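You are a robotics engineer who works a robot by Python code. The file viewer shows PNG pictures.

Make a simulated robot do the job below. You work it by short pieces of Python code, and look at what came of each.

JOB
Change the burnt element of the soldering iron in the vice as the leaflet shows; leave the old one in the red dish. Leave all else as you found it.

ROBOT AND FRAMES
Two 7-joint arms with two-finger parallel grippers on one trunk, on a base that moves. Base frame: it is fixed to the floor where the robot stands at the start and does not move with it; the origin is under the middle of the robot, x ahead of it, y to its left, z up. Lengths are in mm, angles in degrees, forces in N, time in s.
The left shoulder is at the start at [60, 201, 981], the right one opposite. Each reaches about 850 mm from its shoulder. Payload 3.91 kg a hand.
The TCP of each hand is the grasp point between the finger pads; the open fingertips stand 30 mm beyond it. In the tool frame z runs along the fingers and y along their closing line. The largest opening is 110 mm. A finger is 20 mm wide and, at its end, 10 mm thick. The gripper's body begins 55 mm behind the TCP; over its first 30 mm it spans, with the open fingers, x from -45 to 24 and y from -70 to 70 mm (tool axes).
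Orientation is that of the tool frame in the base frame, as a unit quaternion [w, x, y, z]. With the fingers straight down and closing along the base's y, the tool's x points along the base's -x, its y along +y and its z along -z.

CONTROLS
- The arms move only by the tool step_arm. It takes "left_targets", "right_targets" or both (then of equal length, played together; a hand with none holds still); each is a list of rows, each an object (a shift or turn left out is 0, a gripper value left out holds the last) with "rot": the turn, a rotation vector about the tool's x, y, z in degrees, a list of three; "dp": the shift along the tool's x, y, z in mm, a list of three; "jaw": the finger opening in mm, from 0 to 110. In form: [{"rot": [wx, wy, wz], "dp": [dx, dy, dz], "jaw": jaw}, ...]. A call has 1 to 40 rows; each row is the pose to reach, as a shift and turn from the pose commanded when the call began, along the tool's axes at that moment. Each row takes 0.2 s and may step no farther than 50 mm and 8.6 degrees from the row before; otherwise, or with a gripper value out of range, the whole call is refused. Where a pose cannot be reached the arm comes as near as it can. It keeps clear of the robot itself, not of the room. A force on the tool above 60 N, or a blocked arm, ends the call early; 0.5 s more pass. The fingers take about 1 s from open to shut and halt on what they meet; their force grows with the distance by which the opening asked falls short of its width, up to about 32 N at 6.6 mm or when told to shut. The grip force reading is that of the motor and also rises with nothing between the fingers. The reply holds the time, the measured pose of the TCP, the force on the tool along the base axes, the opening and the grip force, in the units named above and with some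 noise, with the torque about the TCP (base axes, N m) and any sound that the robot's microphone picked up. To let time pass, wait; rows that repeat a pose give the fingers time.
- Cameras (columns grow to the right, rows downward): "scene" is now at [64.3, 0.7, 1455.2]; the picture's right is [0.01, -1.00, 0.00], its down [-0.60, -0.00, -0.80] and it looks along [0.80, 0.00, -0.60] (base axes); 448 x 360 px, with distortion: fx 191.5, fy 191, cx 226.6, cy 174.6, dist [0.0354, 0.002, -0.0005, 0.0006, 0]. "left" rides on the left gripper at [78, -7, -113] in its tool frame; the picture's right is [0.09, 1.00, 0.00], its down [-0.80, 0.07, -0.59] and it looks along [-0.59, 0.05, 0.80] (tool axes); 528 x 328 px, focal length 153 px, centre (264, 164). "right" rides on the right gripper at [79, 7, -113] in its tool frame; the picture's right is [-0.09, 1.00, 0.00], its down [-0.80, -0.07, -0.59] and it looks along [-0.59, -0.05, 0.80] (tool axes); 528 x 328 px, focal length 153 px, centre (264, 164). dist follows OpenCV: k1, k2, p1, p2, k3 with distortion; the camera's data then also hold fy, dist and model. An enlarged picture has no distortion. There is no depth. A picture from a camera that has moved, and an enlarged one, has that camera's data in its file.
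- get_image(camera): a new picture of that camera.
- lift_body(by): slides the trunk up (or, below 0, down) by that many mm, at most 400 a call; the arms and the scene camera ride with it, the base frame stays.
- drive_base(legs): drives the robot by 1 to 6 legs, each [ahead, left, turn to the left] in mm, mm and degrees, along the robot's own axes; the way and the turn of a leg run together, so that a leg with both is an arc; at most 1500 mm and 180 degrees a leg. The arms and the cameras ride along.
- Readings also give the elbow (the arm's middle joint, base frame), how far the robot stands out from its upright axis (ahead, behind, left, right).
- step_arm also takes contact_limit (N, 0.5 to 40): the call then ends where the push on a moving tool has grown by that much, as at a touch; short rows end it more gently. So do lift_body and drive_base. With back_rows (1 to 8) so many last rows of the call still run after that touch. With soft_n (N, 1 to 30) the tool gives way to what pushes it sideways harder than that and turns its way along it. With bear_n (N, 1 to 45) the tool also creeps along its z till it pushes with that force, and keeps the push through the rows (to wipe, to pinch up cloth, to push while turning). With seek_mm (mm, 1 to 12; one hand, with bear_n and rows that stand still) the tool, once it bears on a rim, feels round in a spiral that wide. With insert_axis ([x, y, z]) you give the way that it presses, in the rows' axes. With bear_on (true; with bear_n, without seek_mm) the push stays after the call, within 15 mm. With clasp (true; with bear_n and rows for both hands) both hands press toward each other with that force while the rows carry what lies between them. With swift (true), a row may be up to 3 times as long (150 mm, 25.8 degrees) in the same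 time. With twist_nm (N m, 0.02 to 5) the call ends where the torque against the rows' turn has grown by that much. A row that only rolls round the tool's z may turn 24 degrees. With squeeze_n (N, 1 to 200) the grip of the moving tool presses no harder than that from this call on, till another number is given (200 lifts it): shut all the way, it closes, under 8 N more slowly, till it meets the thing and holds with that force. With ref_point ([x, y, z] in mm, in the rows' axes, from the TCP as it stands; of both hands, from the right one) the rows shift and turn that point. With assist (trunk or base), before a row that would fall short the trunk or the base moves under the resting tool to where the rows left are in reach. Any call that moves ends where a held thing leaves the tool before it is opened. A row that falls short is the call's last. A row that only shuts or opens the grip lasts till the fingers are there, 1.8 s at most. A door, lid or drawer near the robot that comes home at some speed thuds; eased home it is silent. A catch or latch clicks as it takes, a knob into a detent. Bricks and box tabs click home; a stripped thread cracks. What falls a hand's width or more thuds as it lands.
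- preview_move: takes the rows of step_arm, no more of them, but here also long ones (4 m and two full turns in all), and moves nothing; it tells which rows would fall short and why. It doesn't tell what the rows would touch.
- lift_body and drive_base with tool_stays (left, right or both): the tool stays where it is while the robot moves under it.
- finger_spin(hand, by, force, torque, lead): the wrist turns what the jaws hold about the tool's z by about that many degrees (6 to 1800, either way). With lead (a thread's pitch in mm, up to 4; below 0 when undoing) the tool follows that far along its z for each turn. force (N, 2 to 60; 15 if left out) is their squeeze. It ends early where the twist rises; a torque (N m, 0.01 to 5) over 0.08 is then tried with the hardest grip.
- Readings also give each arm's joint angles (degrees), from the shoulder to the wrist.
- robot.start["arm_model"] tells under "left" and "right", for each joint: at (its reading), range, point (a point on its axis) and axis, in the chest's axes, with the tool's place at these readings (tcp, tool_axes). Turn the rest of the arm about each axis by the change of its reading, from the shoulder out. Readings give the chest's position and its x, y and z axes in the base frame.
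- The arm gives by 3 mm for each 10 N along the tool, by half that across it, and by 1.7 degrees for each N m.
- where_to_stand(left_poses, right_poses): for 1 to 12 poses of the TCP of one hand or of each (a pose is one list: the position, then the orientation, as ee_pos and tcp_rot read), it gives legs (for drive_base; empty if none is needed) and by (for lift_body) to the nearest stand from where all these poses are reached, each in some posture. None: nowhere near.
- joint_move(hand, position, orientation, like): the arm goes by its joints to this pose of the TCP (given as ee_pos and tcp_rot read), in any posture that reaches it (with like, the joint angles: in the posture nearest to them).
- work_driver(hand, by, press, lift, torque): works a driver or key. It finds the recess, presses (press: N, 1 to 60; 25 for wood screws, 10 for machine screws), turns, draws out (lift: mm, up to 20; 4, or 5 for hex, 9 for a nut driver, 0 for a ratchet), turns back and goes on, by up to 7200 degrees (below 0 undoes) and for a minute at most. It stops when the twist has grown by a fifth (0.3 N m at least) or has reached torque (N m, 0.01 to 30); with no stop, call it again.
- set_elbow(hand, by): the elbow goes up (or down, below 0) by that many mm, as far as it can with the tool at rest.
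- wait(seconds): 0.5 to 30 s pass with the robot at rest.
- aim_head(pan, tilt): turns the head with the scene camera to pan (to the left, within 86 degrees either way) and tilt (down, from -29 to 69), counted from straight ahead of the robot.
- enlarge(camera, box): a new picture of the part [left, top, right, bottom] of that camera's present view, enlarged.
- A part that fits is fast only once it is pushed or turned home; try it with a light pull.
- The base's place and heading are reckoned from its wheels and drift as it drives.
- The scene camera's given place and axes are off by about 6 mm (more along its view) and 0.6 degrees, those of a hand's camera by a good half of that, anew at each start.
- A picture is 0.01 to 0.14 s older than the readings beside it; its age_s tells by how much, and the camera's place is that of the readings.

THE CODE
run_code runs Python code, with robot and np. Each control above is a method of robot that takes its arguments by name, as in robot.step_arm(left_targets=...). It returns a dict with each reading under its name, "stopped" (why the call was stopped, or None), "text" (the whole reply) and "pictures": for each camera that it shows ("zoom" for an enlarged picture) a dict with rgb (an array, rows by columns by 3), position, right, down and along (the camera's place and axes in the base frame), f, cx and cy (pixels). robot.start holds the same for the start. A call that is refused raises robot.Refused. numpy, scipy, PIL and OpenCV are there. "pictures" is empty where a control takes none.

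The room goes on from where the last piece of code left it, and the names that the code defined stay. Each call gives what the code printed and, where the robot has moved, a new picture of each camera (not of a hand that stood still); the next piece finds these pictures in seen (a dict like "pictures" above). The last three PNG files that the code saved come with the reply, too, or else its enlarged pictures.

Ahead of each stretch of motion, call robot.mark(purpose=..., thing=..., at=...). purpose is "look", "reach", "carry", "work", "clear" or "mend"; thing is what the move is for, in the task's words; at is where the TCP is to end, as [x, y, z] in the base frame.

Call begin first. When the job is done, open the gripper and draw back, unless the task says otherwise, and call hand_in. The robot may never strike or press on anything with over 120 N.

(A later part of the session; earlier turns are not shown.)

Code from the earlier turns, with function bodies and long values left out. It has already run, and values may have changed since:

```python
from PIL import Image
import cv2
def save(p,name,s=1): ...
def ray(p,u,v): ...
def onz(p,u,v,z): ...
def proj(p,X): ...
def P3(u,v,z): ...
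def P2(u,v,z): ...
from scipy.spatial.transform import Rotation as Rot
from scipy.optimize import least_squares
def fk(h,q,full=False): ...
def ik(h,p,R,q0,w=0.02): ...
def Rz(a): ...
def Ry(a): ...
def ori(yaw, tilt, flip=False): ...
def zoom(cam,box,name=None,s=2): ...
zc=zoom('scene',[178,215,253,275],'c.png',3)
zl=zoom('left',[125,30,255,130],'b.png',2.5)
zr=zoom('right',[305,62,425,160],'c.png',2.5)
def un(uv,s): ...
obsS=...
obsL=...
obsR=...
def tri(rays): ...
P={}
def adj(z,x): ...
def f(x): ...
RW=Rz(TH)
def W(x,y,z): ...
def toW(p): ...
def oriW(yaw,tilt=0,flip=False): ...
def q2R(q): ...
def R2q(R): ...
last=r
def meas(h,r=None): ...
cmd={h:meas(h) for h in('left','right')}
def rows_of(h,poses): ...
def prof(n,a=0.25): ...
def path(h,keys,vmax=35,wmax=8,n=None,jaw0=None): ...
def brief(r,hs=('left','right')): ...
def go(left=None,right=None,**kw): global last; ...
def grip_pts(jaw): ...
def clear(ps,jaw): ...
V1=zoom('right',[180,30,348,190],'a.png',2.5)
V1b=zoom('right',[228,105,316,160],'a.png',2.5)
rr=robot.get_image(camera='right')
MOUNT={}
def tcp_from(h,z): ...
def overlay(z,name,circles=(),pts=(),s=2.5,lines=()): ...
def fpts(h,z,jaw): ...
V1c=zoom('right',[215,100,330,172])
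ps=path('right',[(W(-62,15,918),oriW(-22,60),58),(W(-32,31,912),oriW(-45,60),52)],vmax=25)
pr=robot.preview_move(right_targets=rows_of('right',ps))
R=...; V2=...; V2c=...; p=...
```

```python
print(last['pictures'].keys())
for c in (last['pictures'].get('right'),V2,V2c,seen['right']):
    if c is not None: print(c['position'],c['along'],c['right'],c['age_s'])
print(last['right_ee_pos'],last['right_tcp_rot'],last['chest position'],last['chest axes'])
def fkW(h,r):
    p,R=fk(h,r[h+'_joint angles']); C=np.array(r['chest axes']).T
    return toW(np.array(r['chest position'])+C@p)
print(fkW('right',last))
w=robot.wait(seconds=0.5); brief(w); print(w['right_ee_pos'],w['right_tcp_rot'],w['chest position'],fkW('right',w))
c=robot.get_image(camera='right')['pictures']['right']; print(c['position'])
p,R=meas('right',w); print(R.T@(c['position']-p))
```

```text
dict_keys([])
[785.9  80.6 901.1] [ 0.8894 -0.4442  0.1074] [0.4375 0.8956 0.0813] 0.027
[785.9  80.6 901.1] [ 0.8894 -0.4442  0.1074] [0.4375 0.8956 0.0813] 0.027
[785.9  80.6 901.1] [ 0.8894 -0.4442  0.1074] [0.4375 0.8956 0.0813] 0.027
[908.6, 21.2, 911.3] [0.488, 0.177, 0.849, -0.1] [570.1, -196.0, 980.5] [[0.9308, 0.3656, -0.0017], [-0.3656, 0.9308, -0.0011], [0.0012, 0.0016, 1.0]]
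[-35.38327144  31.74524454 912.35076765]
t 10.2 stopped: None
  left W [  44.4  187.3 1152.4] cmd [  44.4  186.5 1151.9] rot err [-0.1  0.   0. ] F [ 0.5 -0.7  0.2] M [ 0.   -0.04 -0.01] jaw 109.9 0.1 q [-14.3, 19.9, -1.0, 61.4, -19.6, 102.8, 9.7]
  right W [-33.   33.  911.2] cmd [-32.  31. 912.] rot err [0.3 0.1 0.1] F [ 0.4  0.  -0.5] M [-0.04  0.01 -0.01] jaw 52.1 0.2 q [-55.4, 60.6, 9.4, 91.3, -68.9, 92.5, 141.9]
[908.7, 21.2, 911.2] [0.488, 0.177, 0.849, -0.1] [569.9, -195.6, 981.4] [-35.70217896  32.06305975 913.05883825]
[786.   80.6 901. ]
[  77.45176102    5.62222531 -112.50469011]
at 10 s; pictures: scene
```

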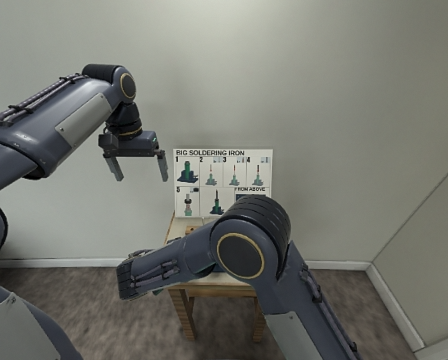

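```python
NOM={'left':np.array([78,-7,-113.]),'right':np.array([79,7,-113.])}
rd0={'left':(np.array([924.8,192.4,1151.9])),'right':np.array([1015.6,-179.5,1083.0])}
VIEWS=[
 dict(h='scene',z=zc,s=3,o=obsS,id=0),
 dict(h='left',z=zl,s=2.5,o=obsL,id=1,rd=rd0['left']),
 dict(h='right',z=zr,s=2.5,o=obsR,id=2,rd=rd0['right']),
 dict(h='right',z=V1,s=2.5,o={'FR':(479,50),'FL':(878,34),'BR':(512,181),'BL':(821,164),'hole':(892,299),'etop':(789,473),'pin':(620,344),'rFL':(965,277)},id=3,rd=np.array([879.7,-42.6,928.5])),
 dict(h='right',z=V1b,s=2.5,o={'nut':(673.5,553.5)},id=3,rd=np.array([879.7,-42.6,928.5])),
 dict(h='right',z=V2,s=2.5,o={'FL':(656,22),'BL':(824,167),'FR':(399,284),'hole':(1246,220),'etop':(1033,548),'pin':(824,424),'ecol':(1030,345)},id=4,rd=np.array([908.6,21.2,911.2])),
 dict(h='right',z=V2c,s=2.5,o={'nut':(645,614)},id=4,rd=np.array([908.6,21.2,911.2])),
]
FING=[('right',V1c,2.5,63.8,(219,444),(947,387)),('right',V2c,2.5,52.1,(326,421),(900,376))]
def camfix(h,z,he,dp=np.zeros(3),rd=None):
    if h=='scene': return adj(z,he)
    p,R=tcp_from(h,z)
    if rd is not None: p=rd
    Rc=R@Rot.from_rotvec(np.radians(he[3:])).as_matrix()@MOUNT[h][1]
    q=dict(z); q['position']=p+dp+R@(MOUNT[h][0]+he[:3]); q['right'],q['down'],q['along']=Rc.T
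    return q
def BA(use_rd=False,sp=0.3,verbose=True):
    ks=sorted({k for v in VIEWS for k in v['o']}); nid=max(v['id'] for v in VIEWS)+1
    H={'scene':0,'left':6,'right':12}
    def f(x):
        res=[]
        for h,i in H.items():
            sg=(5,.5) if h=='scene' else (3,.35)
            res+=list(x[i:i+3]/sg[0])+list(x[i+3:i+6]/sg[1])
        D=x[20:20+3*nid].reshape(-1,3); X=x[20+3*nid:].reshape(-1,3)
        res+=list(D.ravel()/sp)+[x[18]/.5,x[19]/1.]
        for v in VIEWS:
            q=camfix(v['h'],v['z'],x[H[v['h']]:H[v['h']]+6],D[v['id']],v.get('rd') if use_rd else None)
            for k,uv in v['o'].items(): res+=list((proj(q,X[ks.index(k)])-un(uv,v['s']))/0.7)
        for h,z,s,j,a,b in FING:
            q=camfix(h,z,x[H[h]:H[h]+6]); p,R=tcp_from(h,z)
            for sg,uv in((-1,a),(1,b)): res+=list((proj(q,p+R@np.array([10+x[19],sg*(j/2+x[18]),30]))-un(uv,s))/0.8)
        return np.array(res)
    s=least_squares(f,np.r_[np.zeros(20+3*nid),np.concatenate([P[k] for k in ks])],loss='soft_l1')
    X=s.x[20+3*nid:].reshape(-1,3)
    if verbose:
        print('cost',s.cost.round(1),'he',s.x[:18].reshape(3,6).round(2),s.x[18:20].round(2)); print('D',(s.x[20:20+3*nid].reshape(-1,3)@RW).round(1).tolist())
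        print({k:toW(X[i]).round(1).tolist() for i,k in enumerate(ks)})
    return {h:s.x[i:i+6] for h,i in H.items()},{k:X[i] for i,k in enumerate(ks)}
HE,PP=BA(False); HE2,PP2=BA(True)
```

```text
cost 18.0 he [[  0.07   0.7  -10.29   0.04   0.16   0.24]
 [ -1.19   0.31  -0.85  -0.19  -0.29   0.1 ]
 [  1.09  -4.52  -0.66  -0.32   0.37  -0.18]] [0.7  1.17]
D [[0.0, 0.0, -0.0], [0.0, 0.0, 0.0], [-0.1, 0.1, -0.0], [-0.3, -0.0, 0.6], [0.8, -0.2, -0.4]]
{'BL': [27.3, 45.3, 789.2], 'BR': [27.6, -46.9, 788.8], 'FL': [-26.5, 45.4, 788.7], 'FR': [-26.8, -46.9, 788.7], 'ecol': [130.5, 54.0, 803.0], 'etop': [130.4, 53.9, 863.8], 'hole': [130.8, 104.0, 792.4], 'nut': [-0.4, -0.7, 909.3], 'pin': [130.5, -16.3, 803.9], 'rBL': [148.7, 128.8, 792.3], 'rBR': [147.6, -51.2, 785.2], 'rFL': [113.4, 128.6, 791.4], 'rFR': [113.5, -51.2, 782.9], 'sltop': [0.0, -0.6, 978.6], 'tip': [0.2, -0.5, 1002.4]}
cost 11.5 he [[ -0.67   1.14 -10.93   0.13   0.05   0.24]
 [ -1.56   0.75  -1.06  -0.27  -0.45   0.1 ]
 [  0.71  -4.52  -0.69  -0.33   0.2   -0.13]] [0.74 0.26]
D [[0.0, -0.0, -0.0], [0.0, 0.0, 0.0], [0.1, 0.1, 0.2], [0.1, 0.0, -0.0], [-0.2, -0.1, -0.1]]
{'BL': [29.0, 46.7, 788.3], 'BR': [29.3, -45.8, 787.8], 'FL': [-24.9, 46.8, 787.7], 'FR': [-25.2, -45.8, 787.5], 'ecol': [132.3, 55.3, 802.4], 'etop': [132.1, 55.2, 863.4], 'hole': [132.7, 105.4, 791.8], 'nut': [1.0, 0.5, 908.8], 'pin': [132.3, -15.0, 803.4], 'rBL': [150.8, 130.3, 791.6], 'rBR': [149.5, -50.0, 784.5], 'rFL': [115.3, 130.2, 790.8], 'rFR': [115.3, -50.0, 782.1], 'sltop': [1.1, 0.5, 978.1], 'tip': [1.2, 0.6, 1001.9]}
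at 10 s; pictures: none, as the robot has not moved
```

```python
HE=HE2; P.update(PP2)
AX=np.array([1.0,0.5])
def err(h): return toW(meas(h)[0])-toW(cmd[h][0])
tgt=np.array([*AX,906.])
r=go(right=path('right',[(W(*(tgt-err('right'))),oriW(-45,60),44)],vmax=18))
e=err('right'); print(e)
r=go(right=[(W(*(tgt-e)),oriW(-45,60),34),(W(*(tgt-e)),oriW(-45,60),0)]+[(W(*(tgt-e)),oriW(-45,60),0)]*2)
def shot(h,box,name=None,s=2.5):
    z=zoom(h,box); p,R=meas(h)
    Rc=R@Rot.from_rotvec(np.radians(HE[h][3:])).as_matrix()@MOUNT[h][1]
    q=dict(z); q['raw']=z; q['position']=p+R@(MOUNT[h][0]+HE[h][:3]); q['right'],q['down'],q['along']=Rc.T; q['tcp']=(p,R); q['jaw']=last[h+'_grip_width']
    if name: save(q,name,s)
    return q
NUTC=lambda dz=0:[(*AX,908.8+dz,16),(*AX,895.1+dz,16),(*AX,887.7,16.7)]
G1=shot('right',[215,100,325,169]); overlay(G1,'a.png',NUTC())
```

```text
t 11.4 stopped: None
  right W [ 2.00e-01 -2.00e-01  9.07e+02] cmd [  2.1  -1.6 906.7] rot err [0.2 0.1 0.2] F [ 0.6 -0.4  0.2] M [ 0.   -0.02  0.  ] jaw 43.5 0.0 q [-51.2, 58.5, 6.8, 94.2, -72.4, 88.1, 140.6]
  | right joints allow a turn about the tool's z of: [30.0, -310.0]
[-1.87626957  1.36138919  0.3       ]
t 12.7 stopped: None
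  right W [8.000e-01 6.000e-01 9.064e+02] cmd [ 2.900e+00 -9.000e-01  9.057e+02] rot err [-0.2  0.   0.2] F [0.8 1.2 0.4] M [-0.    0.02  0.21] jaw 30.9 32.3 q [-51.3, 59.0, 6.6, 93.6, -72.3, 88.4, 140.4]
  | right joints allow a turn about the tool's z of: [30.0, -310.0]
at 13 s; pictures: scene, right, a.png
```

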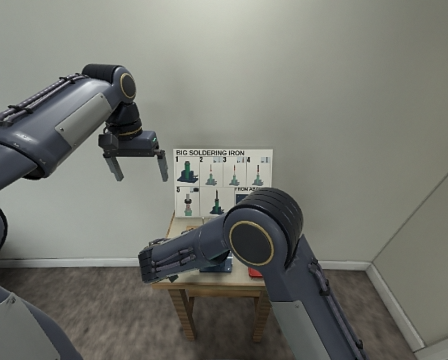

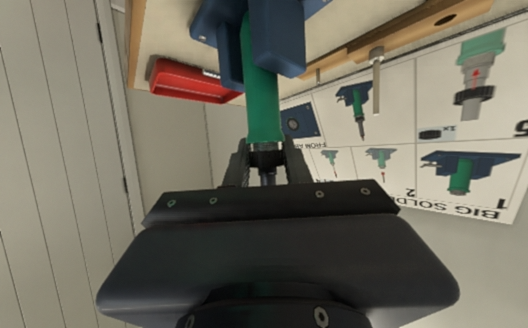

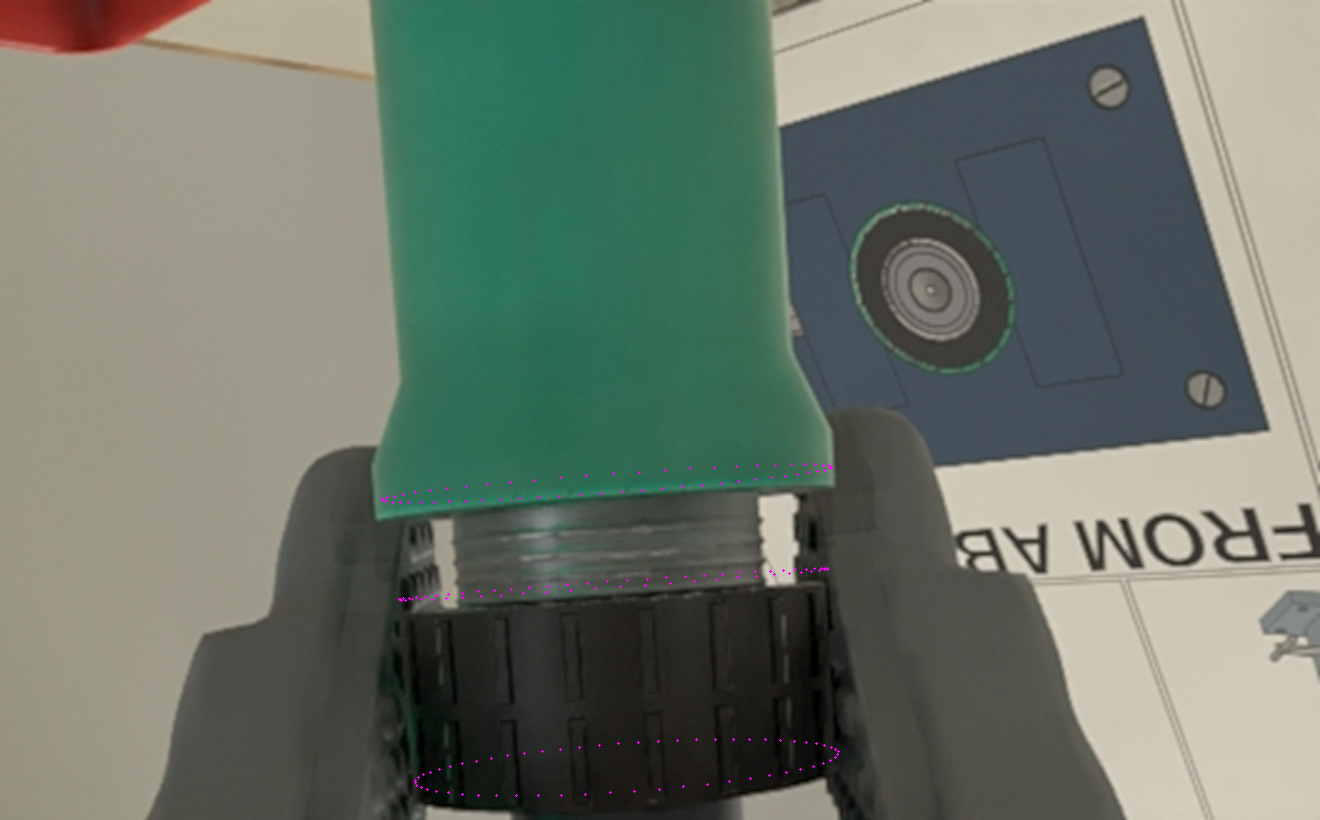

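```python
robot.mark(purpose='work',thing='nut: unscrew',at=W(*tgt).tolist())
def arc(y0,y1,p0,p1=None,w=8.3,tilt=60,jaw=None,ease=True):
    p1=p0 if p1 is None else p1
    n=max(1,int(np.ceil(abs(y1-y0)/w)))
    while True:
        s=prof(n,min(0.5,1.5/n)) if ease else np.arange(1,n+1)/n
        if np.abs(np.diff(np.r_[0,s])*(y1-y0)).max()<=w+0.1: break
        n+=1
    return [(W(*(np.array(p0)+(np.array(p1)-np.array(p0))*a)),oriW(y0+(y1-y0)*a,tilt),jaw) for a in s]
c0=toW(cmd['right'][0])
r=go(right=arc(-45,-5,c0,c0+[0,0,0.2],w=6),twist_nm=1.3)
G2=shot('right',[215,105,325,174]); overlay(G2,'a.png',NUTC(1.2))
```

```text
t 14.7 stopped: None
  right W [3.000e-01 7.000e-01 9.065e+02] cmd [ 2.900e+00 -9.000e-01  9.059e+02] rot err [-0.  -0.2  0.3] F [3.6 2.3 0.3] M [ 0.07 -0.04 -0.03] jaw 30.9 32.3 q [-46.9, 45.4, 7.5, 120.1, -105.5, 64.1, 140.3]
  | right joints allow a turn about the tool's z of: [30.0, -310.0]
at 15 s; pictures: scene, right, a.png
```

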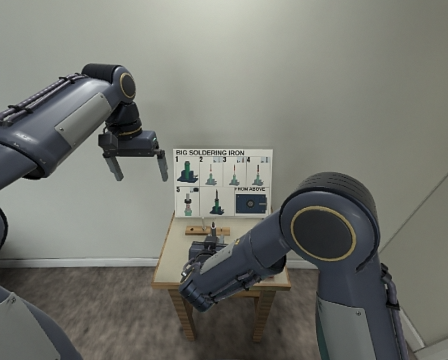

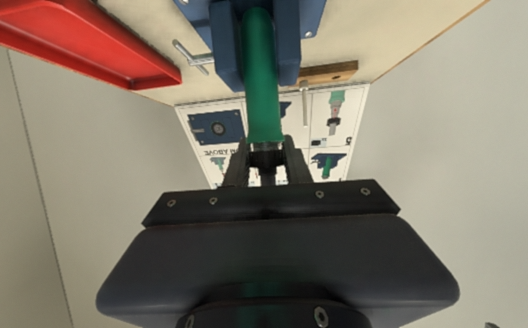

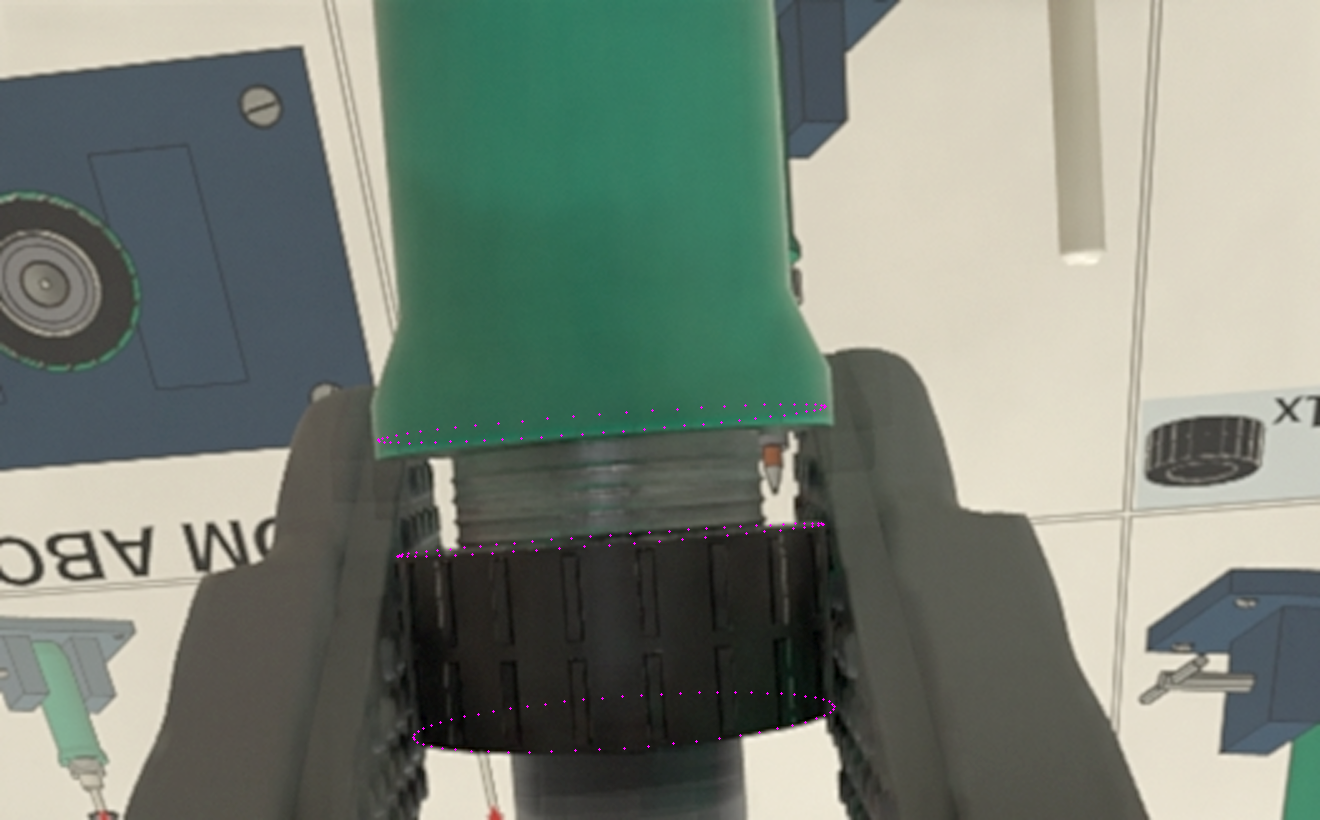

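```python
def Fw(h,r=None): return RW.T@np.array((r or last)[h+'_wrist_force'])
LOG=[(-45,c0.copy(),np.array([0.8,1.2,0.4]))]
def logit(y): LOG.append((y,toW(cmd['right'][0]),Fw('right')))
logit(-5)
c=toW(cmd['right'][0]); c1=c+np.r_[Fw('right')[:2]*0.15,0.35]
r=go(right=arc(-5,65,c,c1),twist_nm=1.3); logit(65)
G3=shot('right',[215,105,325,174]); overlay(G3,'a.png',NUTC(1.2))
if r['stopped'] is None and np.linalg.norm(Fw('right'))<20:
    c=toW(cmd['right'][0]); c1=c+Fw('right')*0.15+[0,0,0.35]
    r=go(right=arc(65,135,c,c1),twist_nm=1.3); logit(135)
    G4=shot('right',[215,105,325,174]); overlay(G4,'b.png',NUTC(1.2))
```

```text
t 17.2 stopped: None
  right W [5.000e-01 2.100e+00 9.064e+02] cmd [ 3.400e+00 -5.000e-01  9.063e+02] rot err [-0.1 -0.   0.5] F [-1.2  5.7 -0.4] M [-0.   -0.12  0.01] jaw 31.0 32.1 q [22.7, 45.2, 49.8, 123.7, -165.2, 7.9, 102.8]
  | right joints allow a turn about the tool's z of: [160.0, -270.0]
t 19.6 stopped: None
  right W [-3.000e-01  1.600e+00  9.077e+02] cmd [3.200e+00 4.000e-01 9.065e+02] rot err [ 0.2 -0.2  0.1] F [-4.2  3.7 -1.6] M [ 0.04 -0.14  0.  ] jaw 31.0 32.0 q [-3.6, 56.1, 17.9, 77.4, -159.3, -80.2, 60.9]
  | right joints allow a turn about the tool's z of: [130.0, -230.0]
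at 20 s; pictures: scene, right, a.png, b.png
```

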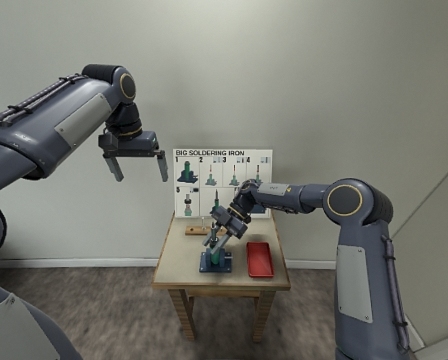

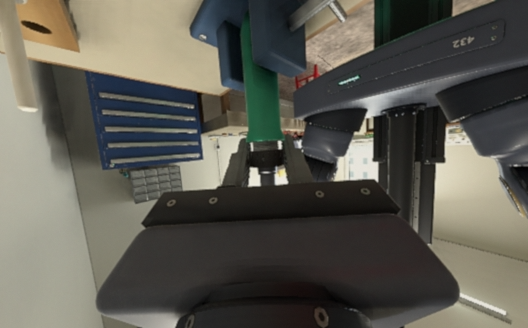

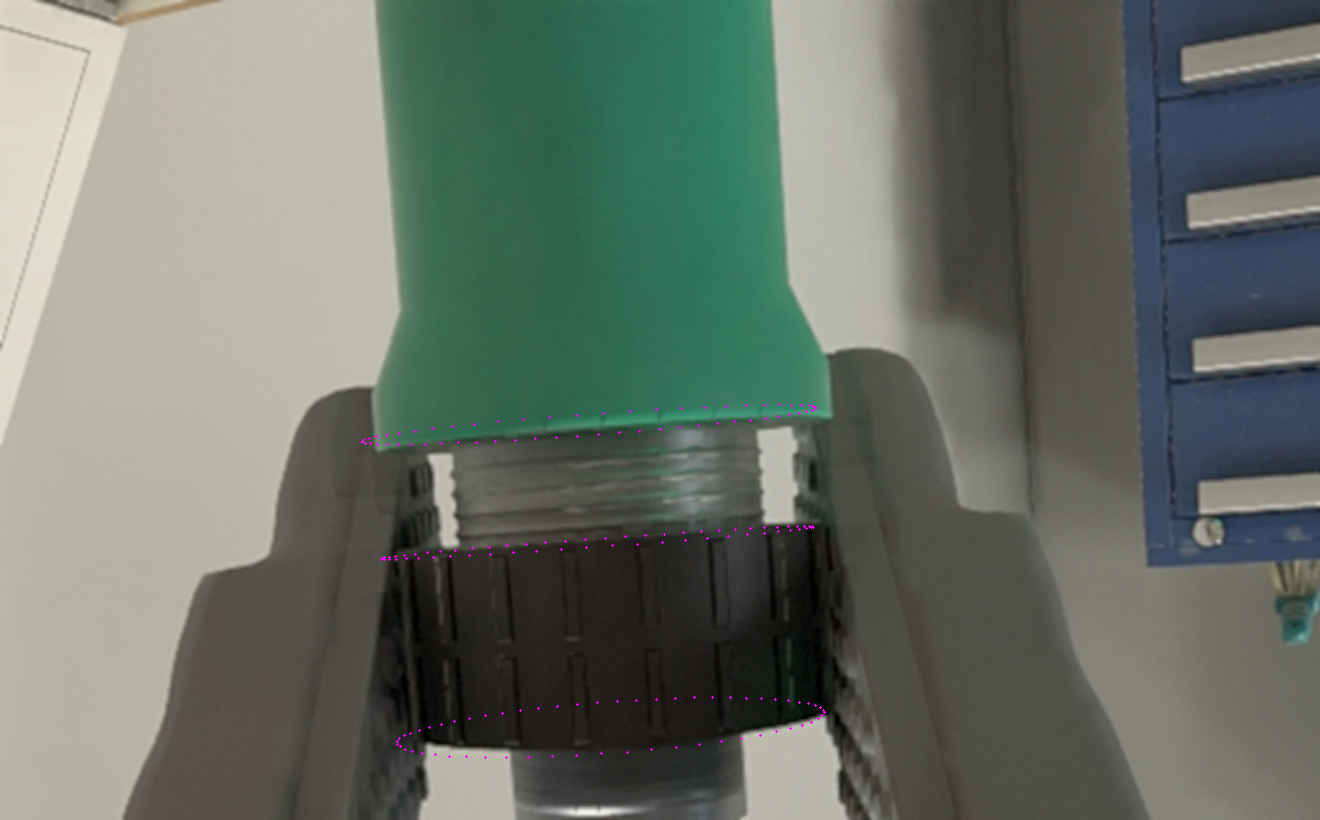

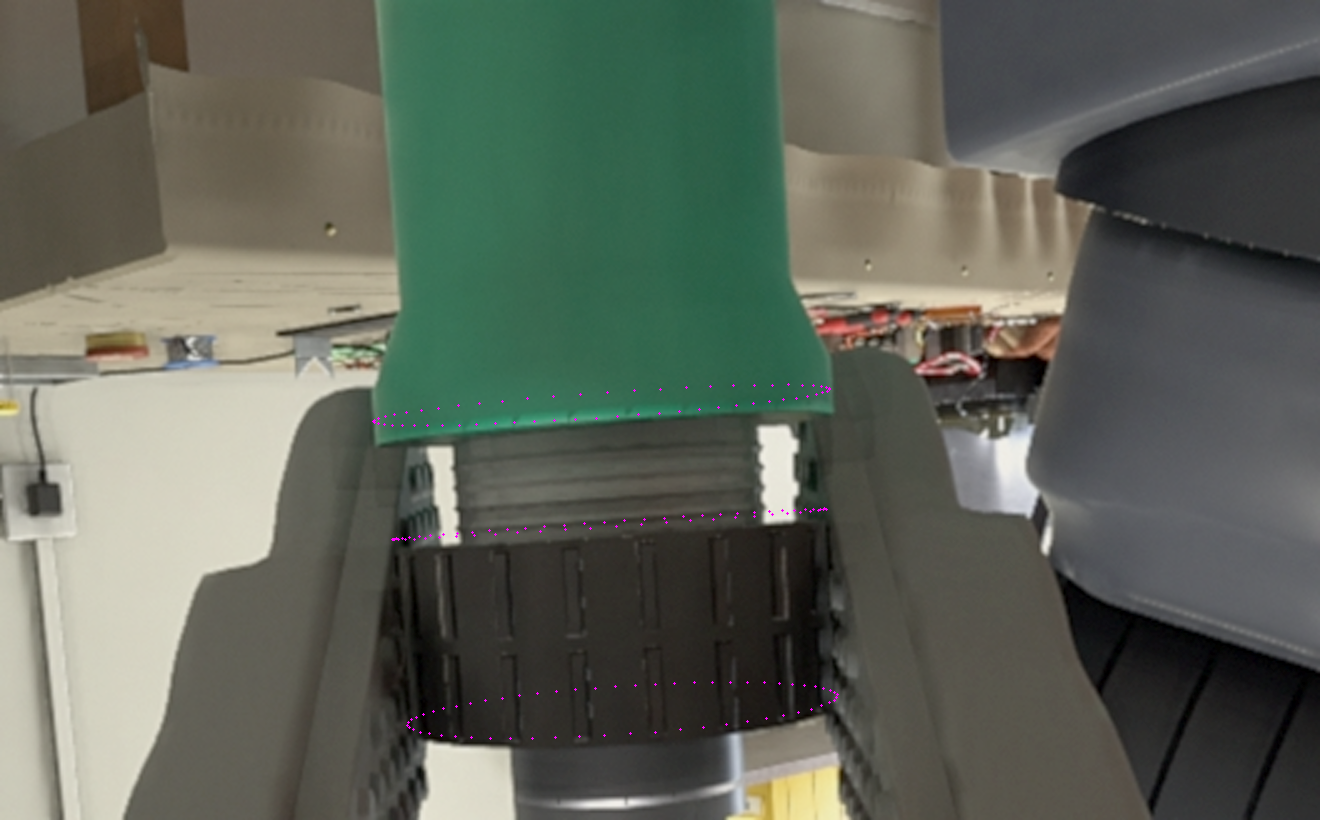

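```python
CC=np.array([2.7,0.0])
c=toW(cmd['right'][0])
a=arc(135,146,c,np.array([2.1,1.1,c[2]+1.6]),w=6)
r=go(right=a+[a[-1]]*2,twist_nm=1.3)
z0=907.0
ps=arc(146,-70,np.r_[CC,z0])
print(len(ps),robot.preview_move(right_targets=rows_of('right',ps))['text'])
q=np.array([-51.3,59,6.6,93.6,-72.3,88.4,140.4]); C=np.array(last['chest axes']).T; cp=np.array(last['chest position'])
for y in(-55,-70):
    q,e=ik('right',C.T@(W(0,0,907)-cp),C.T@oriW(y,60),q); _,_,pts=fk('right',q,True)
    el,wr=toW(cp+C@pts[3]),toW(cp+C@pts[5]); print(q.round(),el.round(),wr.round(),min(np.linalg.norm(el+(wr-el)*t-[0,0,1002]) for t in np.linspace(0,1,30)))
```

```text
t 20.5 stopped: None
  right W [-4.000e-01  1.500e+00  9.078e+02] cmd [  2.1   1.1 908.1] rot err [ 0.3 -0.3  0.2] F [-2.   2.6 -6.9] M [ 0.14 -0.05  0.03] jaw 31.0 31.4 q [-10.4, 59.8, 10.9, 69.3, -159.1, -92.1, 55.0]
  | right joints allow a turn about the tool's z of: [130.0, -230.0]
27 right hand would fall short: row 23, 24, 25, 26, 27 (row 23: joint 5, 6 at its end (1 is at the shoulder); short by 2.0 mm and 146.0 degrees; another posture of the arm reaches the last pose; with assist the robot looks for a place from which the rows are in reach)
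[-51.  62.   6.  86. -66.  95. 141.] [-179.  -83. 1208.] [-102.  145. 1010.] 160.40403075607776
[-50.  67.   5.  75. -58. 104. 144.] [-166.  -69. 1184.] [ -61.  167. 1010.] 145.8287146085887
at 21 s; pictures: scene, right
```

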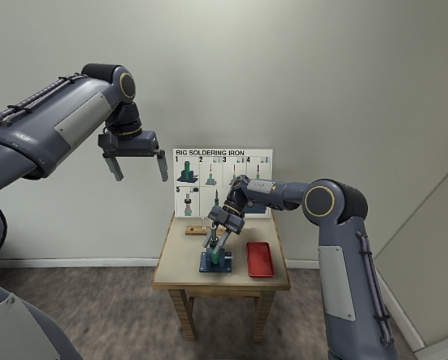

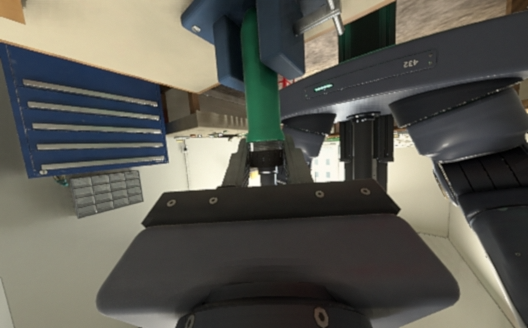

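```python
def pv(h,ps):
    t=robot.preview_move(**{h+'_targets':rows_of(h,ps)}); return t['text']
for ye in (20,0,-20,-30,-45,-55):
    ps=arc(146,ye,np.r_[CC,z0]); print(ye,len(ps),pv('right',ps))
for w in (6,7,20):
    ps=arc(146,-70,np.r_[CC,z0],w=w); print('w',w,len(ps),pv('right',ps[:40]))
print(last['right_elbow'],toW(last['right_elbow']),last['chest position'])
```

```text
20 17 every row is in reach
0 19 every row is in reach
-20 22 every row is in reach
-30 23 every row is in reach
-45 25 right hand would fall short: row 23, 24, 25 (row 23: joint 5, 6 at its end (1 is at the shoulder); short by 2.0 mm and 154.0 degrees; another posture of the arm reaches the last pose; with assist the robot looks for a place from which the rows are in reach)
-55 26 right hand would fall short: row 23, 24, 25, 26 (row 23: joint 5, 6 at its end (1 is at the shoulder); short by 2.0 mm and 153.0 degrees; another posture of the arm reaches the last pose; with assist the robot looks for a place from which the rows are in reach)
w 6 37 right hand would fall short: row 31, 32, 33, 34, 35, 36, 37 (row 31: joint 5, 6 at its end (1 is at the shoulder); short by 2.0 mm and 150.0 degrees; another posture of the arm reaches the last pose; with assist the robot looks for a place from which the rows are in reach)
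w 7 32 right hand would fall short: row 27, 28, 29, 30, 31, 32 (row 27: joint 5, 6 at its end (1 is at the shoulder); short by 2.0 mm and 149.0 degrees; another posture of the arm reaches the last pose; with assist the robot looks for a place from which the rows are in reach)
w 20 13 right hand would fall short: row 11, 12, 13 (row 11: joint 5, 6 at its end (1 is at the shoulder); short by 1.0 mm and 144.0 degrees; another posture of the arm reaches the last pose; with assist the robot looks for a place from which the rows are in reach)
[967.3, -267.3, 1160.5] [ -83.73307452 -256.96391231 1160.5       ] [571.4, -196.3, 980.5]
at 21 s; pictures: scene
```

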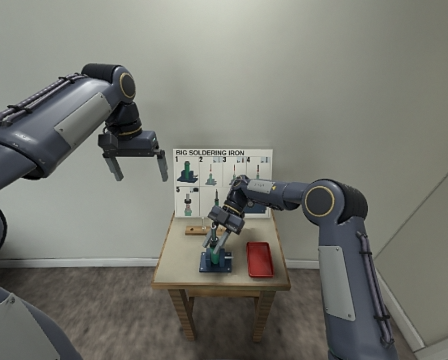

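```python
def elbW(h,q):
    _,_,pts=fk(h,q,True); return toW(cp+C@pts[3])
def ik_elb(h,p,R,q0,ez):
    def f(q):
        pp,RR,pts=fk(h,q,True)
        return np.r_[pp-p,Rot.from_matrix(RR@R.T).as_rotvec()*200,0.2*((cp+C@pts[3])[2]-ez),0.002*(q-q0)]
    s=least_squares(f,q0,max_nfev=40); return s.x
qn=np.array(last['right_joint angles'])
print('min-norm'); q=qn.copy()
for y in np.arange(146,-71,-8):
    q,e=ik('right',C.T@(W(0,0,907)-cp),C.T@oriW(y,60),q)
    if (146-y)%24==0: print(y,q.round(),elbW('right',q).round(),round(e,1))
for dz in (15,40):
    print('high',dz); q=qn.copy()
    for y in np.arange(146,-71,-8):
        wr=np.array([-177.5*np.cos(np.radians(y)),-177.5*np.sin(np.radians(y)),1009.5]); d=np.linalg.norm(wr-[-366,-245,981])
        a=(d*d+338**2-312**2)/(2*d); top=981+a*28/d+np.sqrt(338**2-a*a)
        q=ik_elb('right',C.T@(W(0,0,907)-cp),C.T@oriW(y,60),q,top-dz)
        if (146-y)%24==0: print(y,q.round(),elbW('right',q).round())
```

```text
min-norm
146 [ -10.   60.   11.   69. -159.  -92.   55.] [ -79. -256. 1156.] 0.0
122 [  -6.   50.   10.   87. -147.  -70.   59.] [-110. -297. 1194.] 0.0
98 [  -3.   41.   11.  104. -132.  -46.   57.] [-146. -326. 1223.] 0.0
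74 [  3.  36.  21. 119. -96. -21.  36.] [-169. -351. 1234.] 0.0
50 [-29.  33.  -5. 129. -26. -30.  -3.] [-209. -262. 1279.] 0.0
26 [-57.  38. -20. 131.  23. -36. -14.] [-254. -175. 1291.] 0.0
2 [-73.  46. -26. 123.  70. -39. -29.] [-296. -107. 1280.] 0.0
-22 [-73.  53. -21. 110. 105. -55. -44.] [-287.  -74. 1259.] 0.0
-46 [-69.  61. -19.  93. 124. -74. -47.] [-262.  -45. 1229.] 0.0
-70 [-64.  69. -19.  75. 138. -93. -46.] [-228.  -23. 1191.] 0.0
high 15
146 [ -15.   60.    3.   69. -154.  -94.   52.] [ -85. -237. 1166.]
122 [ -12.   50.    1.   87. -141.  -73.   55.] [-116. -273. 1205.]
98 [ -12.   41.   -1.  104. -123.  -52.   52.] [-153. -292. 1238.]
74 [-17.  34.  -3. 119. -89. -34.  35.] [-186. -292. 1262.]
50 [-26.  32.  -2. 129. -24. -29.  -6.] [-205. -270. 1276.]
26 [-37.  36.   2. 131.  32. -43. -33.] [-208. -229. 1278.]
2 [-45.  43.   7. 123.  67. -60. -39.] [-204. -178. 1268.]
-22 [-49.  51.   9. 110.  91. -75. -41.] [-195. -133. 1248.]
-46 [-49.  60.   9.  93. 107. -91. -39.] [-178.  -98. 1217.]
-70 [ -47.   68.    9.   75.  119. -106.  -35.] [-155.  -77. 1180.]
high 40
146 [  -5.   62.   21.   69. -166.  -91.   60.] [ -72. -279. 1141.]
122 [  -0.   51.   19.   87. -154.  -68.   64.] [-105. -320. 1180.]
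98 [   3.   42.   18.  104. -137.  -44.   61.] [-142. -344. 1213.]
74 [  1.  36.  19. 119. -95. -22.  36.] [-171. -346. 1237.]
50 [ -7.  34.  20. 129.  -6. -26. -31.] [-179. -322. 1251.]
26 [-19.  39.  23. 131.  37. -49. -46.] [-169. -272. 1253.]
2 [-31.  46.  24. 123.  64. -70. -45.] [-158. -212. 1243.]
-22 [-37.  54.  25. 110.  84. -86. -41.] [-148. -161. 1223.]
-46 [ -39.   62.   24.   93.   98. -101.  -37.] [-135. -125. 1192.]
-70 [ -38.   70.   25.   75.  108. -115.  -31.] [-117. -103. 1155.]
at 21 s; pictures: none, as the robot has not moved
```

```python
p_,R_=cmd['right']
ps=[(W(2.3,0.8,907.2),R_,44)]+arc(146,10,np.r_[2.3,0.8,907.2],np.r_[CC,z0],jaw=44)
r=go(right=ps); print(toW(last['right_elbow']).round())
for ye in (-30,-45,-55,-70): print(ye,pv('right',arc(10,ye,np.r_[CC,z0])))
G5=shot('right',[215,105,325,174]); overlay(G5,'a.png',NUTC(2.0))
```

```text
t 24.7 stopped: None
  right W [1.100e+00 8.000e-01 9.083e+02] cmd [  2.7   0.  907. ] rot err [-0.   0.2  0.2] F [ 0.3 -0.8  0.3] M [-0.01 -0.02  0.02] jaw 43.9 0.0 q [-70.7, 43.9, -26.7, 126.7, 53.9, -36.6, -22.2]
  | right joints allow a turn about the tool's z of: [270.0, -80.0]
[-292. -122. 1286.]
-30 every row is in reach
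-45 every row is in reach
-55 every row is in reach
-70 every row is in reach
at 25 s; pictures: scene, right, a.png
```

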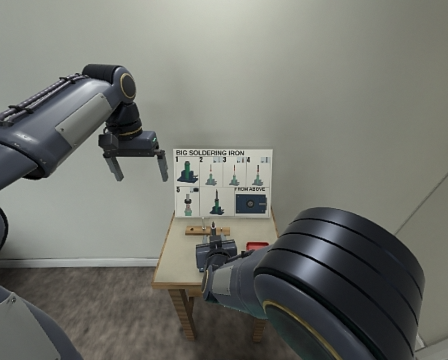

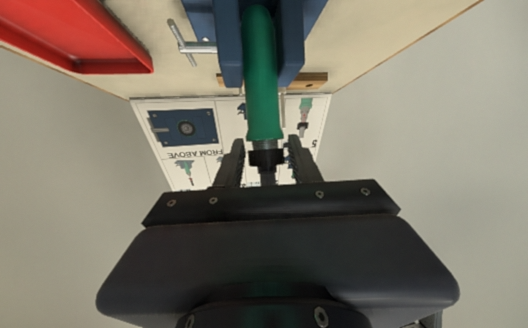

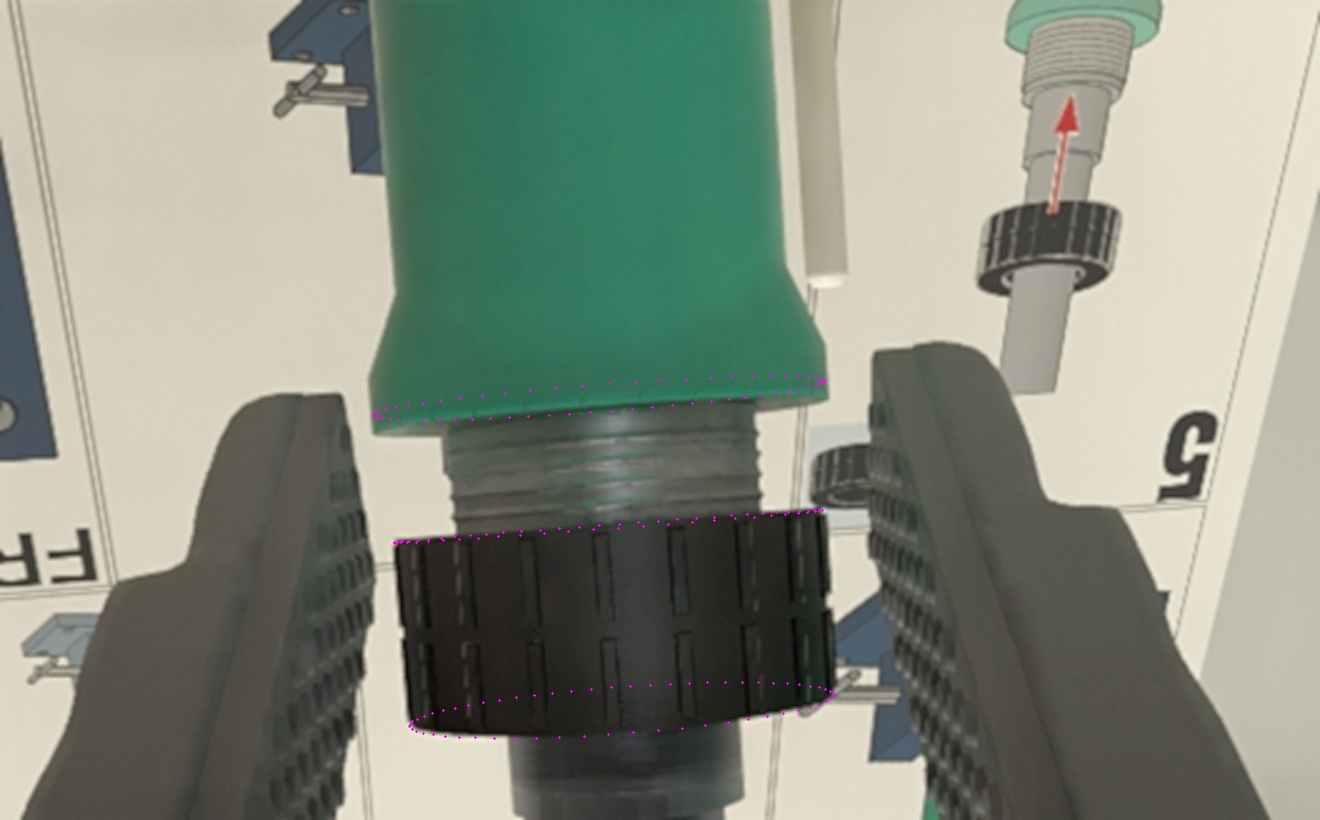

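```python
ps=arc(10,-70,np.r_[CC,z0],np.r_[2.5,-0.3,906.5],jaw=44); ps[-1]=(ps[-1][0],ps[-1][1],40)
r=go(right=ps+[(ps[-1][0],ps[-1][1],0)])
print(toW(last['right_elbow']).round())
turned=191
if r['stopped'] is None and np.linalg.norm(Fw('right'))<15:
    c=toW(cmd['right'][0])
    a=arc(-70,146,c,np.r_[2.4,0.6,c[2]+0.9+1.5]); print(pv('right',a))
    r=go(right=a+[a[-1]]*2,twist_nm=1.3); turned+=216
    G6=shot('right',[215,105,325,174]); overlay(G6,'a.png',NUTC(2.0))
```

```text
t 27.8 stopped: None
  right W [4.000e-01 3.000e-01 9.066e+02] cmd [ 2.500e+00 -3.000e-01  9.065e+02] rot err [ 0.1  0.2 -0.1] F [-2.9 -2.  -0.5] M [-0.01 -0.08 -0.01] jaw 31.0 32.3 q [-66.5, 69.8, -24.1, 74.8, 141.9, -90.7, -48.0]
  | right joints allow a turn about the tool's z of: [230.0, -140.0]
[-243.  -14. 1189.]
right hand would fall short: row 23, 24, 25, 26, 27 (row 23: joint 5, 6 at its end (1 is at the shoulder); short by 2.0 mm and 139.0 degrees; another posture of the arm reaches the last pose; with assist the robot looks for a place from which the rows are in reach)
t 34.2 stopped: None
  right W [8.000e-01 1.100e+00 9.075e+02] cmd [2.400e+00 6.000e-01 9.089e+02] rot err [ 0.  -0.3  0.3] F [ 1.6 -2.3 -3.7] M [-0.05 -0.05  0.04] jaw 31.0 31.7 q [-16.7, 59.1, -0.5, 69.2, -151.4, -94.6, 50.0]
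  | right joints allow a turn about the tool's z of: [140.0, -230.0]
at 34 s; pictures: scene, right, a.png
```

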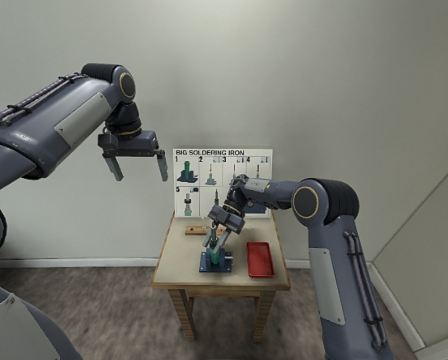

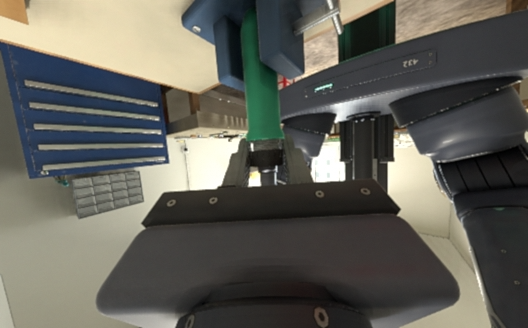

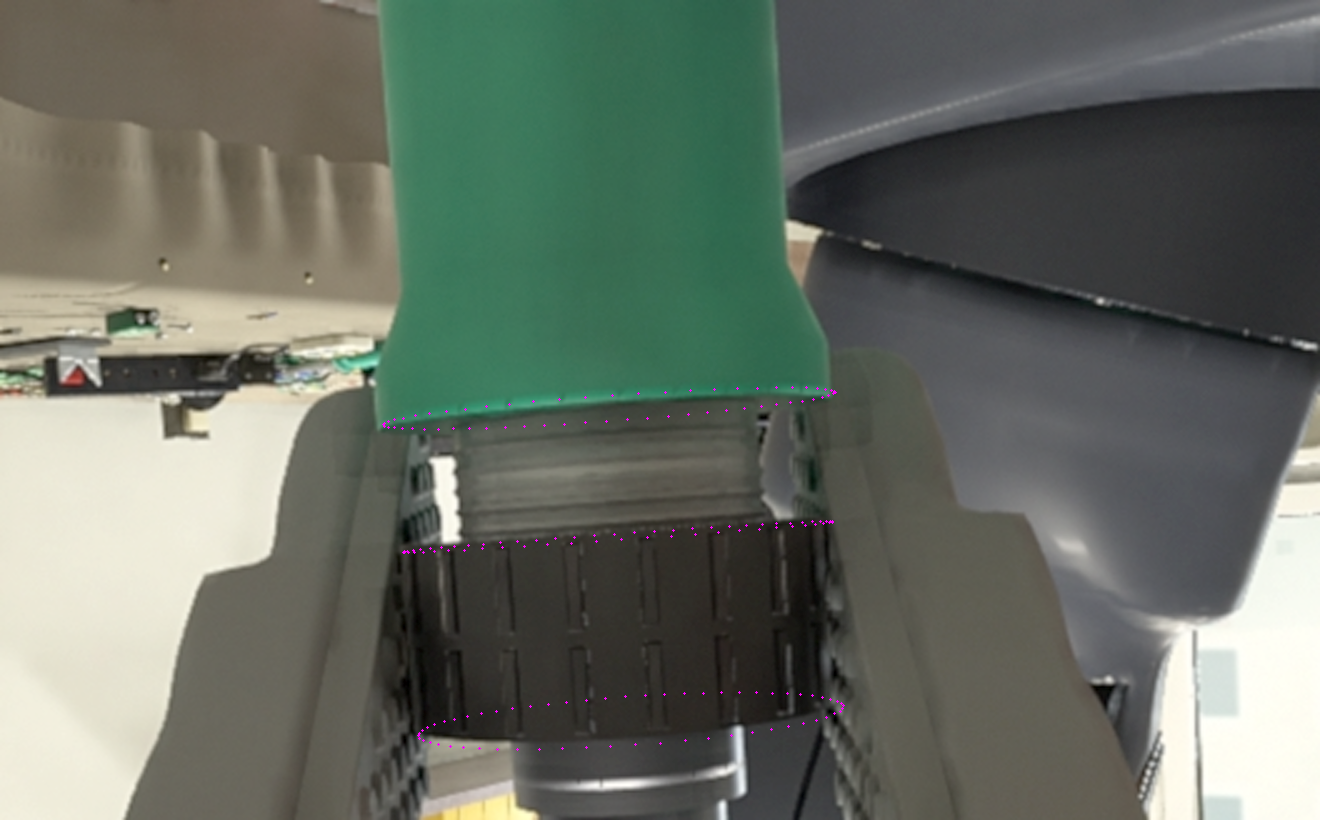

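```python
def rows_of(h,poses):
    p0,R0=cmd[h]; out=[]; prev=np.zeros(3)
    for ps in poses:
        p,R=ps[0],ps[1]
        rv=np.degrees(Rot.from_matrix(R0.T@R).as_rotvec()); n=np.linalg.norm(rv)
        if n>90:
            alt=rv*(1-360/n)
            if np.linalg.norm(alt-prev)<np.linalg.norm(rv-prev): rv=alt
        prev=rv
        row={'dp':(R0.T@(p-p0)).tolist(),'rot':rv.tolist()}
        if len(ps)>2 and ps[2] is not None: row['jaw']=float(ps[2])
        out.append(row)
    return out
def undo_stroke(zg):
    global turned
    c=toW(cmd['right'][0]); c=c-[0,0,0.8]
    ps=[(cmd['right'][0],cmd['right'][1],42)]+arc(146,-70,c,np.r_[2.3,-0.4,zg],jaw=42)
    ps+=[(ps[-1][0],ps[-1][1],0)]
    t=pv('right',ps); print(t)
    if 'every row' not in t: return
    r=go(right=ps)
    if r['stopped'] is None and np.linalg.norm(Fw('right'))<15:
        c=toW(cmd['right'][0])
        a=arc(-70,146,c,np.r_[2.5,0.4,c[2]+1.2+1.8])
        r=go(right=a+[a[-1]]*2,twist_nm=1.3); turned+=216
undo_stroke(907.5)
G7=shot('right',[215,105,325,174]); overlay(G7,'a.png',NUTC(3.0))
```

```text
every row is in reach
t 42.1 stopped: None
  right W [4.000e-01 2.600e+00 9.096e+02] cmd [ 2.300e+00 -4.000e-01  9.075e+02] rot err [-0.1  0.2  0.1] F [0.2 0.  2.2] M [-0.06  0.16  0.02] jaw 31.3 32.2 q [-68.5, 70.5, -27.2, 74.6, 144.2, -90.0, -49.8]
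  | right joints allow a turn about the tool's z of: [230.0, -140.0]
t 48.0 stopped: None
  right W [2.300e+00 2.000e-01 9.113e+02] cmd [2.500e+00 4.000e-01 9.105e+02] rot err [-0.1 -0.3 -0.2] F [ 3.8 -1.2 -9.9] M [-0.06  0.   -0.04] jaw 31.2 32.1 q [-17.1, 58.6, -1.3, 69.2, -150.8, -94.9, 50.2]
  | right joints allow a turn about the tool's z of: [140.0, -230.0]
at 48 s; pictures: scene, a.png
```

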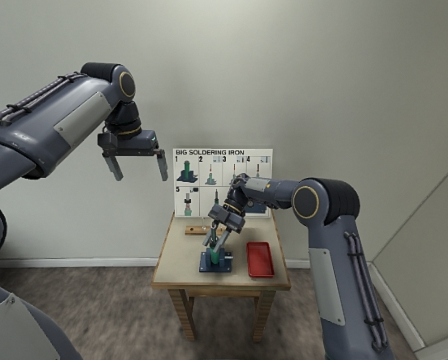

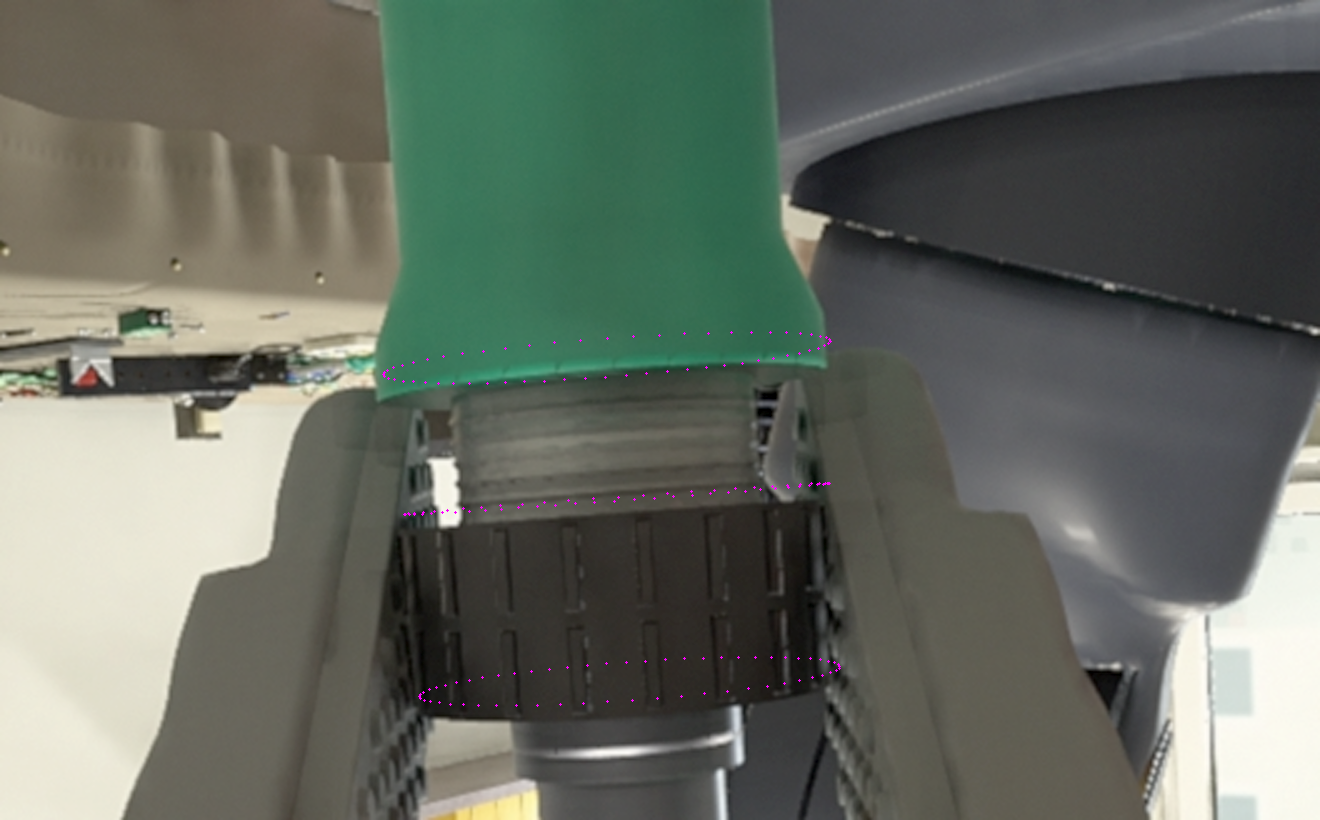

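```python
def undo_stroke(zg,rise=2.4):
    global turned
    c=toW(cmd['right'][0]); c=c-[0,0,0.8]
    ps=[(cmd['right'][0],cmd['right'][1],42)]+arc(146,-70,c,np.r_[2.3,-0.4,zg],jaw=42)
    ps+=[(ps[-1][0],ps[-1][1],0)]
    t=pv('right',ps); print(t)
    if 'every row' not in t: return
    r=go(right=ps)
    if r['stopped'] is None and np.linalg.norm(Fw('right'))<15:
        c=toW(cmd['right'][0])
        a=arc(-70,146,c,np.r_[2.5,0.4,c[2]+rise])
        r=go(right=a+[a[-1]]*2,twist_nm=1.3); turned+=216
undo_stroke(907.8)
G8=shot('right',[215,100,325,169]); overlay(G8,'a.png',NUTC(4.0))
```

```text
every row is in reach
t 56.9 stopped: None
  right W [2.000e-01 1.600e+00 9.092e+02] cmd [ 2.300e+00 -4.000e-01  9.078e+02] rot err [0.  0.2 0.1] F [-4.4  1.9 -0.2] M [ 0.08 -0.18  0.01] jaw 31.1 31.6 q [-69.7, 70.9, -29.5, 74.8, 145.9, -88.9, -51.0]
  | right joints allow a turn about the tool's z of: [230.0, -130.0]
t 62.8 stopped: None
  right W [ 9.000e-01 -5.000e-01  9.104e+02] cmd [2.500e+00 4.000e-01 9.102e+02] rot err [-0.4  0.2  0. ] F [ 2.2  2.6 -4.5] M [-0.19  0.23 -0.01] jaw 31.1 32.4 q [-17.0, 59.1, -1.2, 68.7, -151.0, -95.6, 50.6]
  | right joints allow a turn about the tool's z of: [140.0, -230.0]
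at 63 s; pictures: scene, a.png
```

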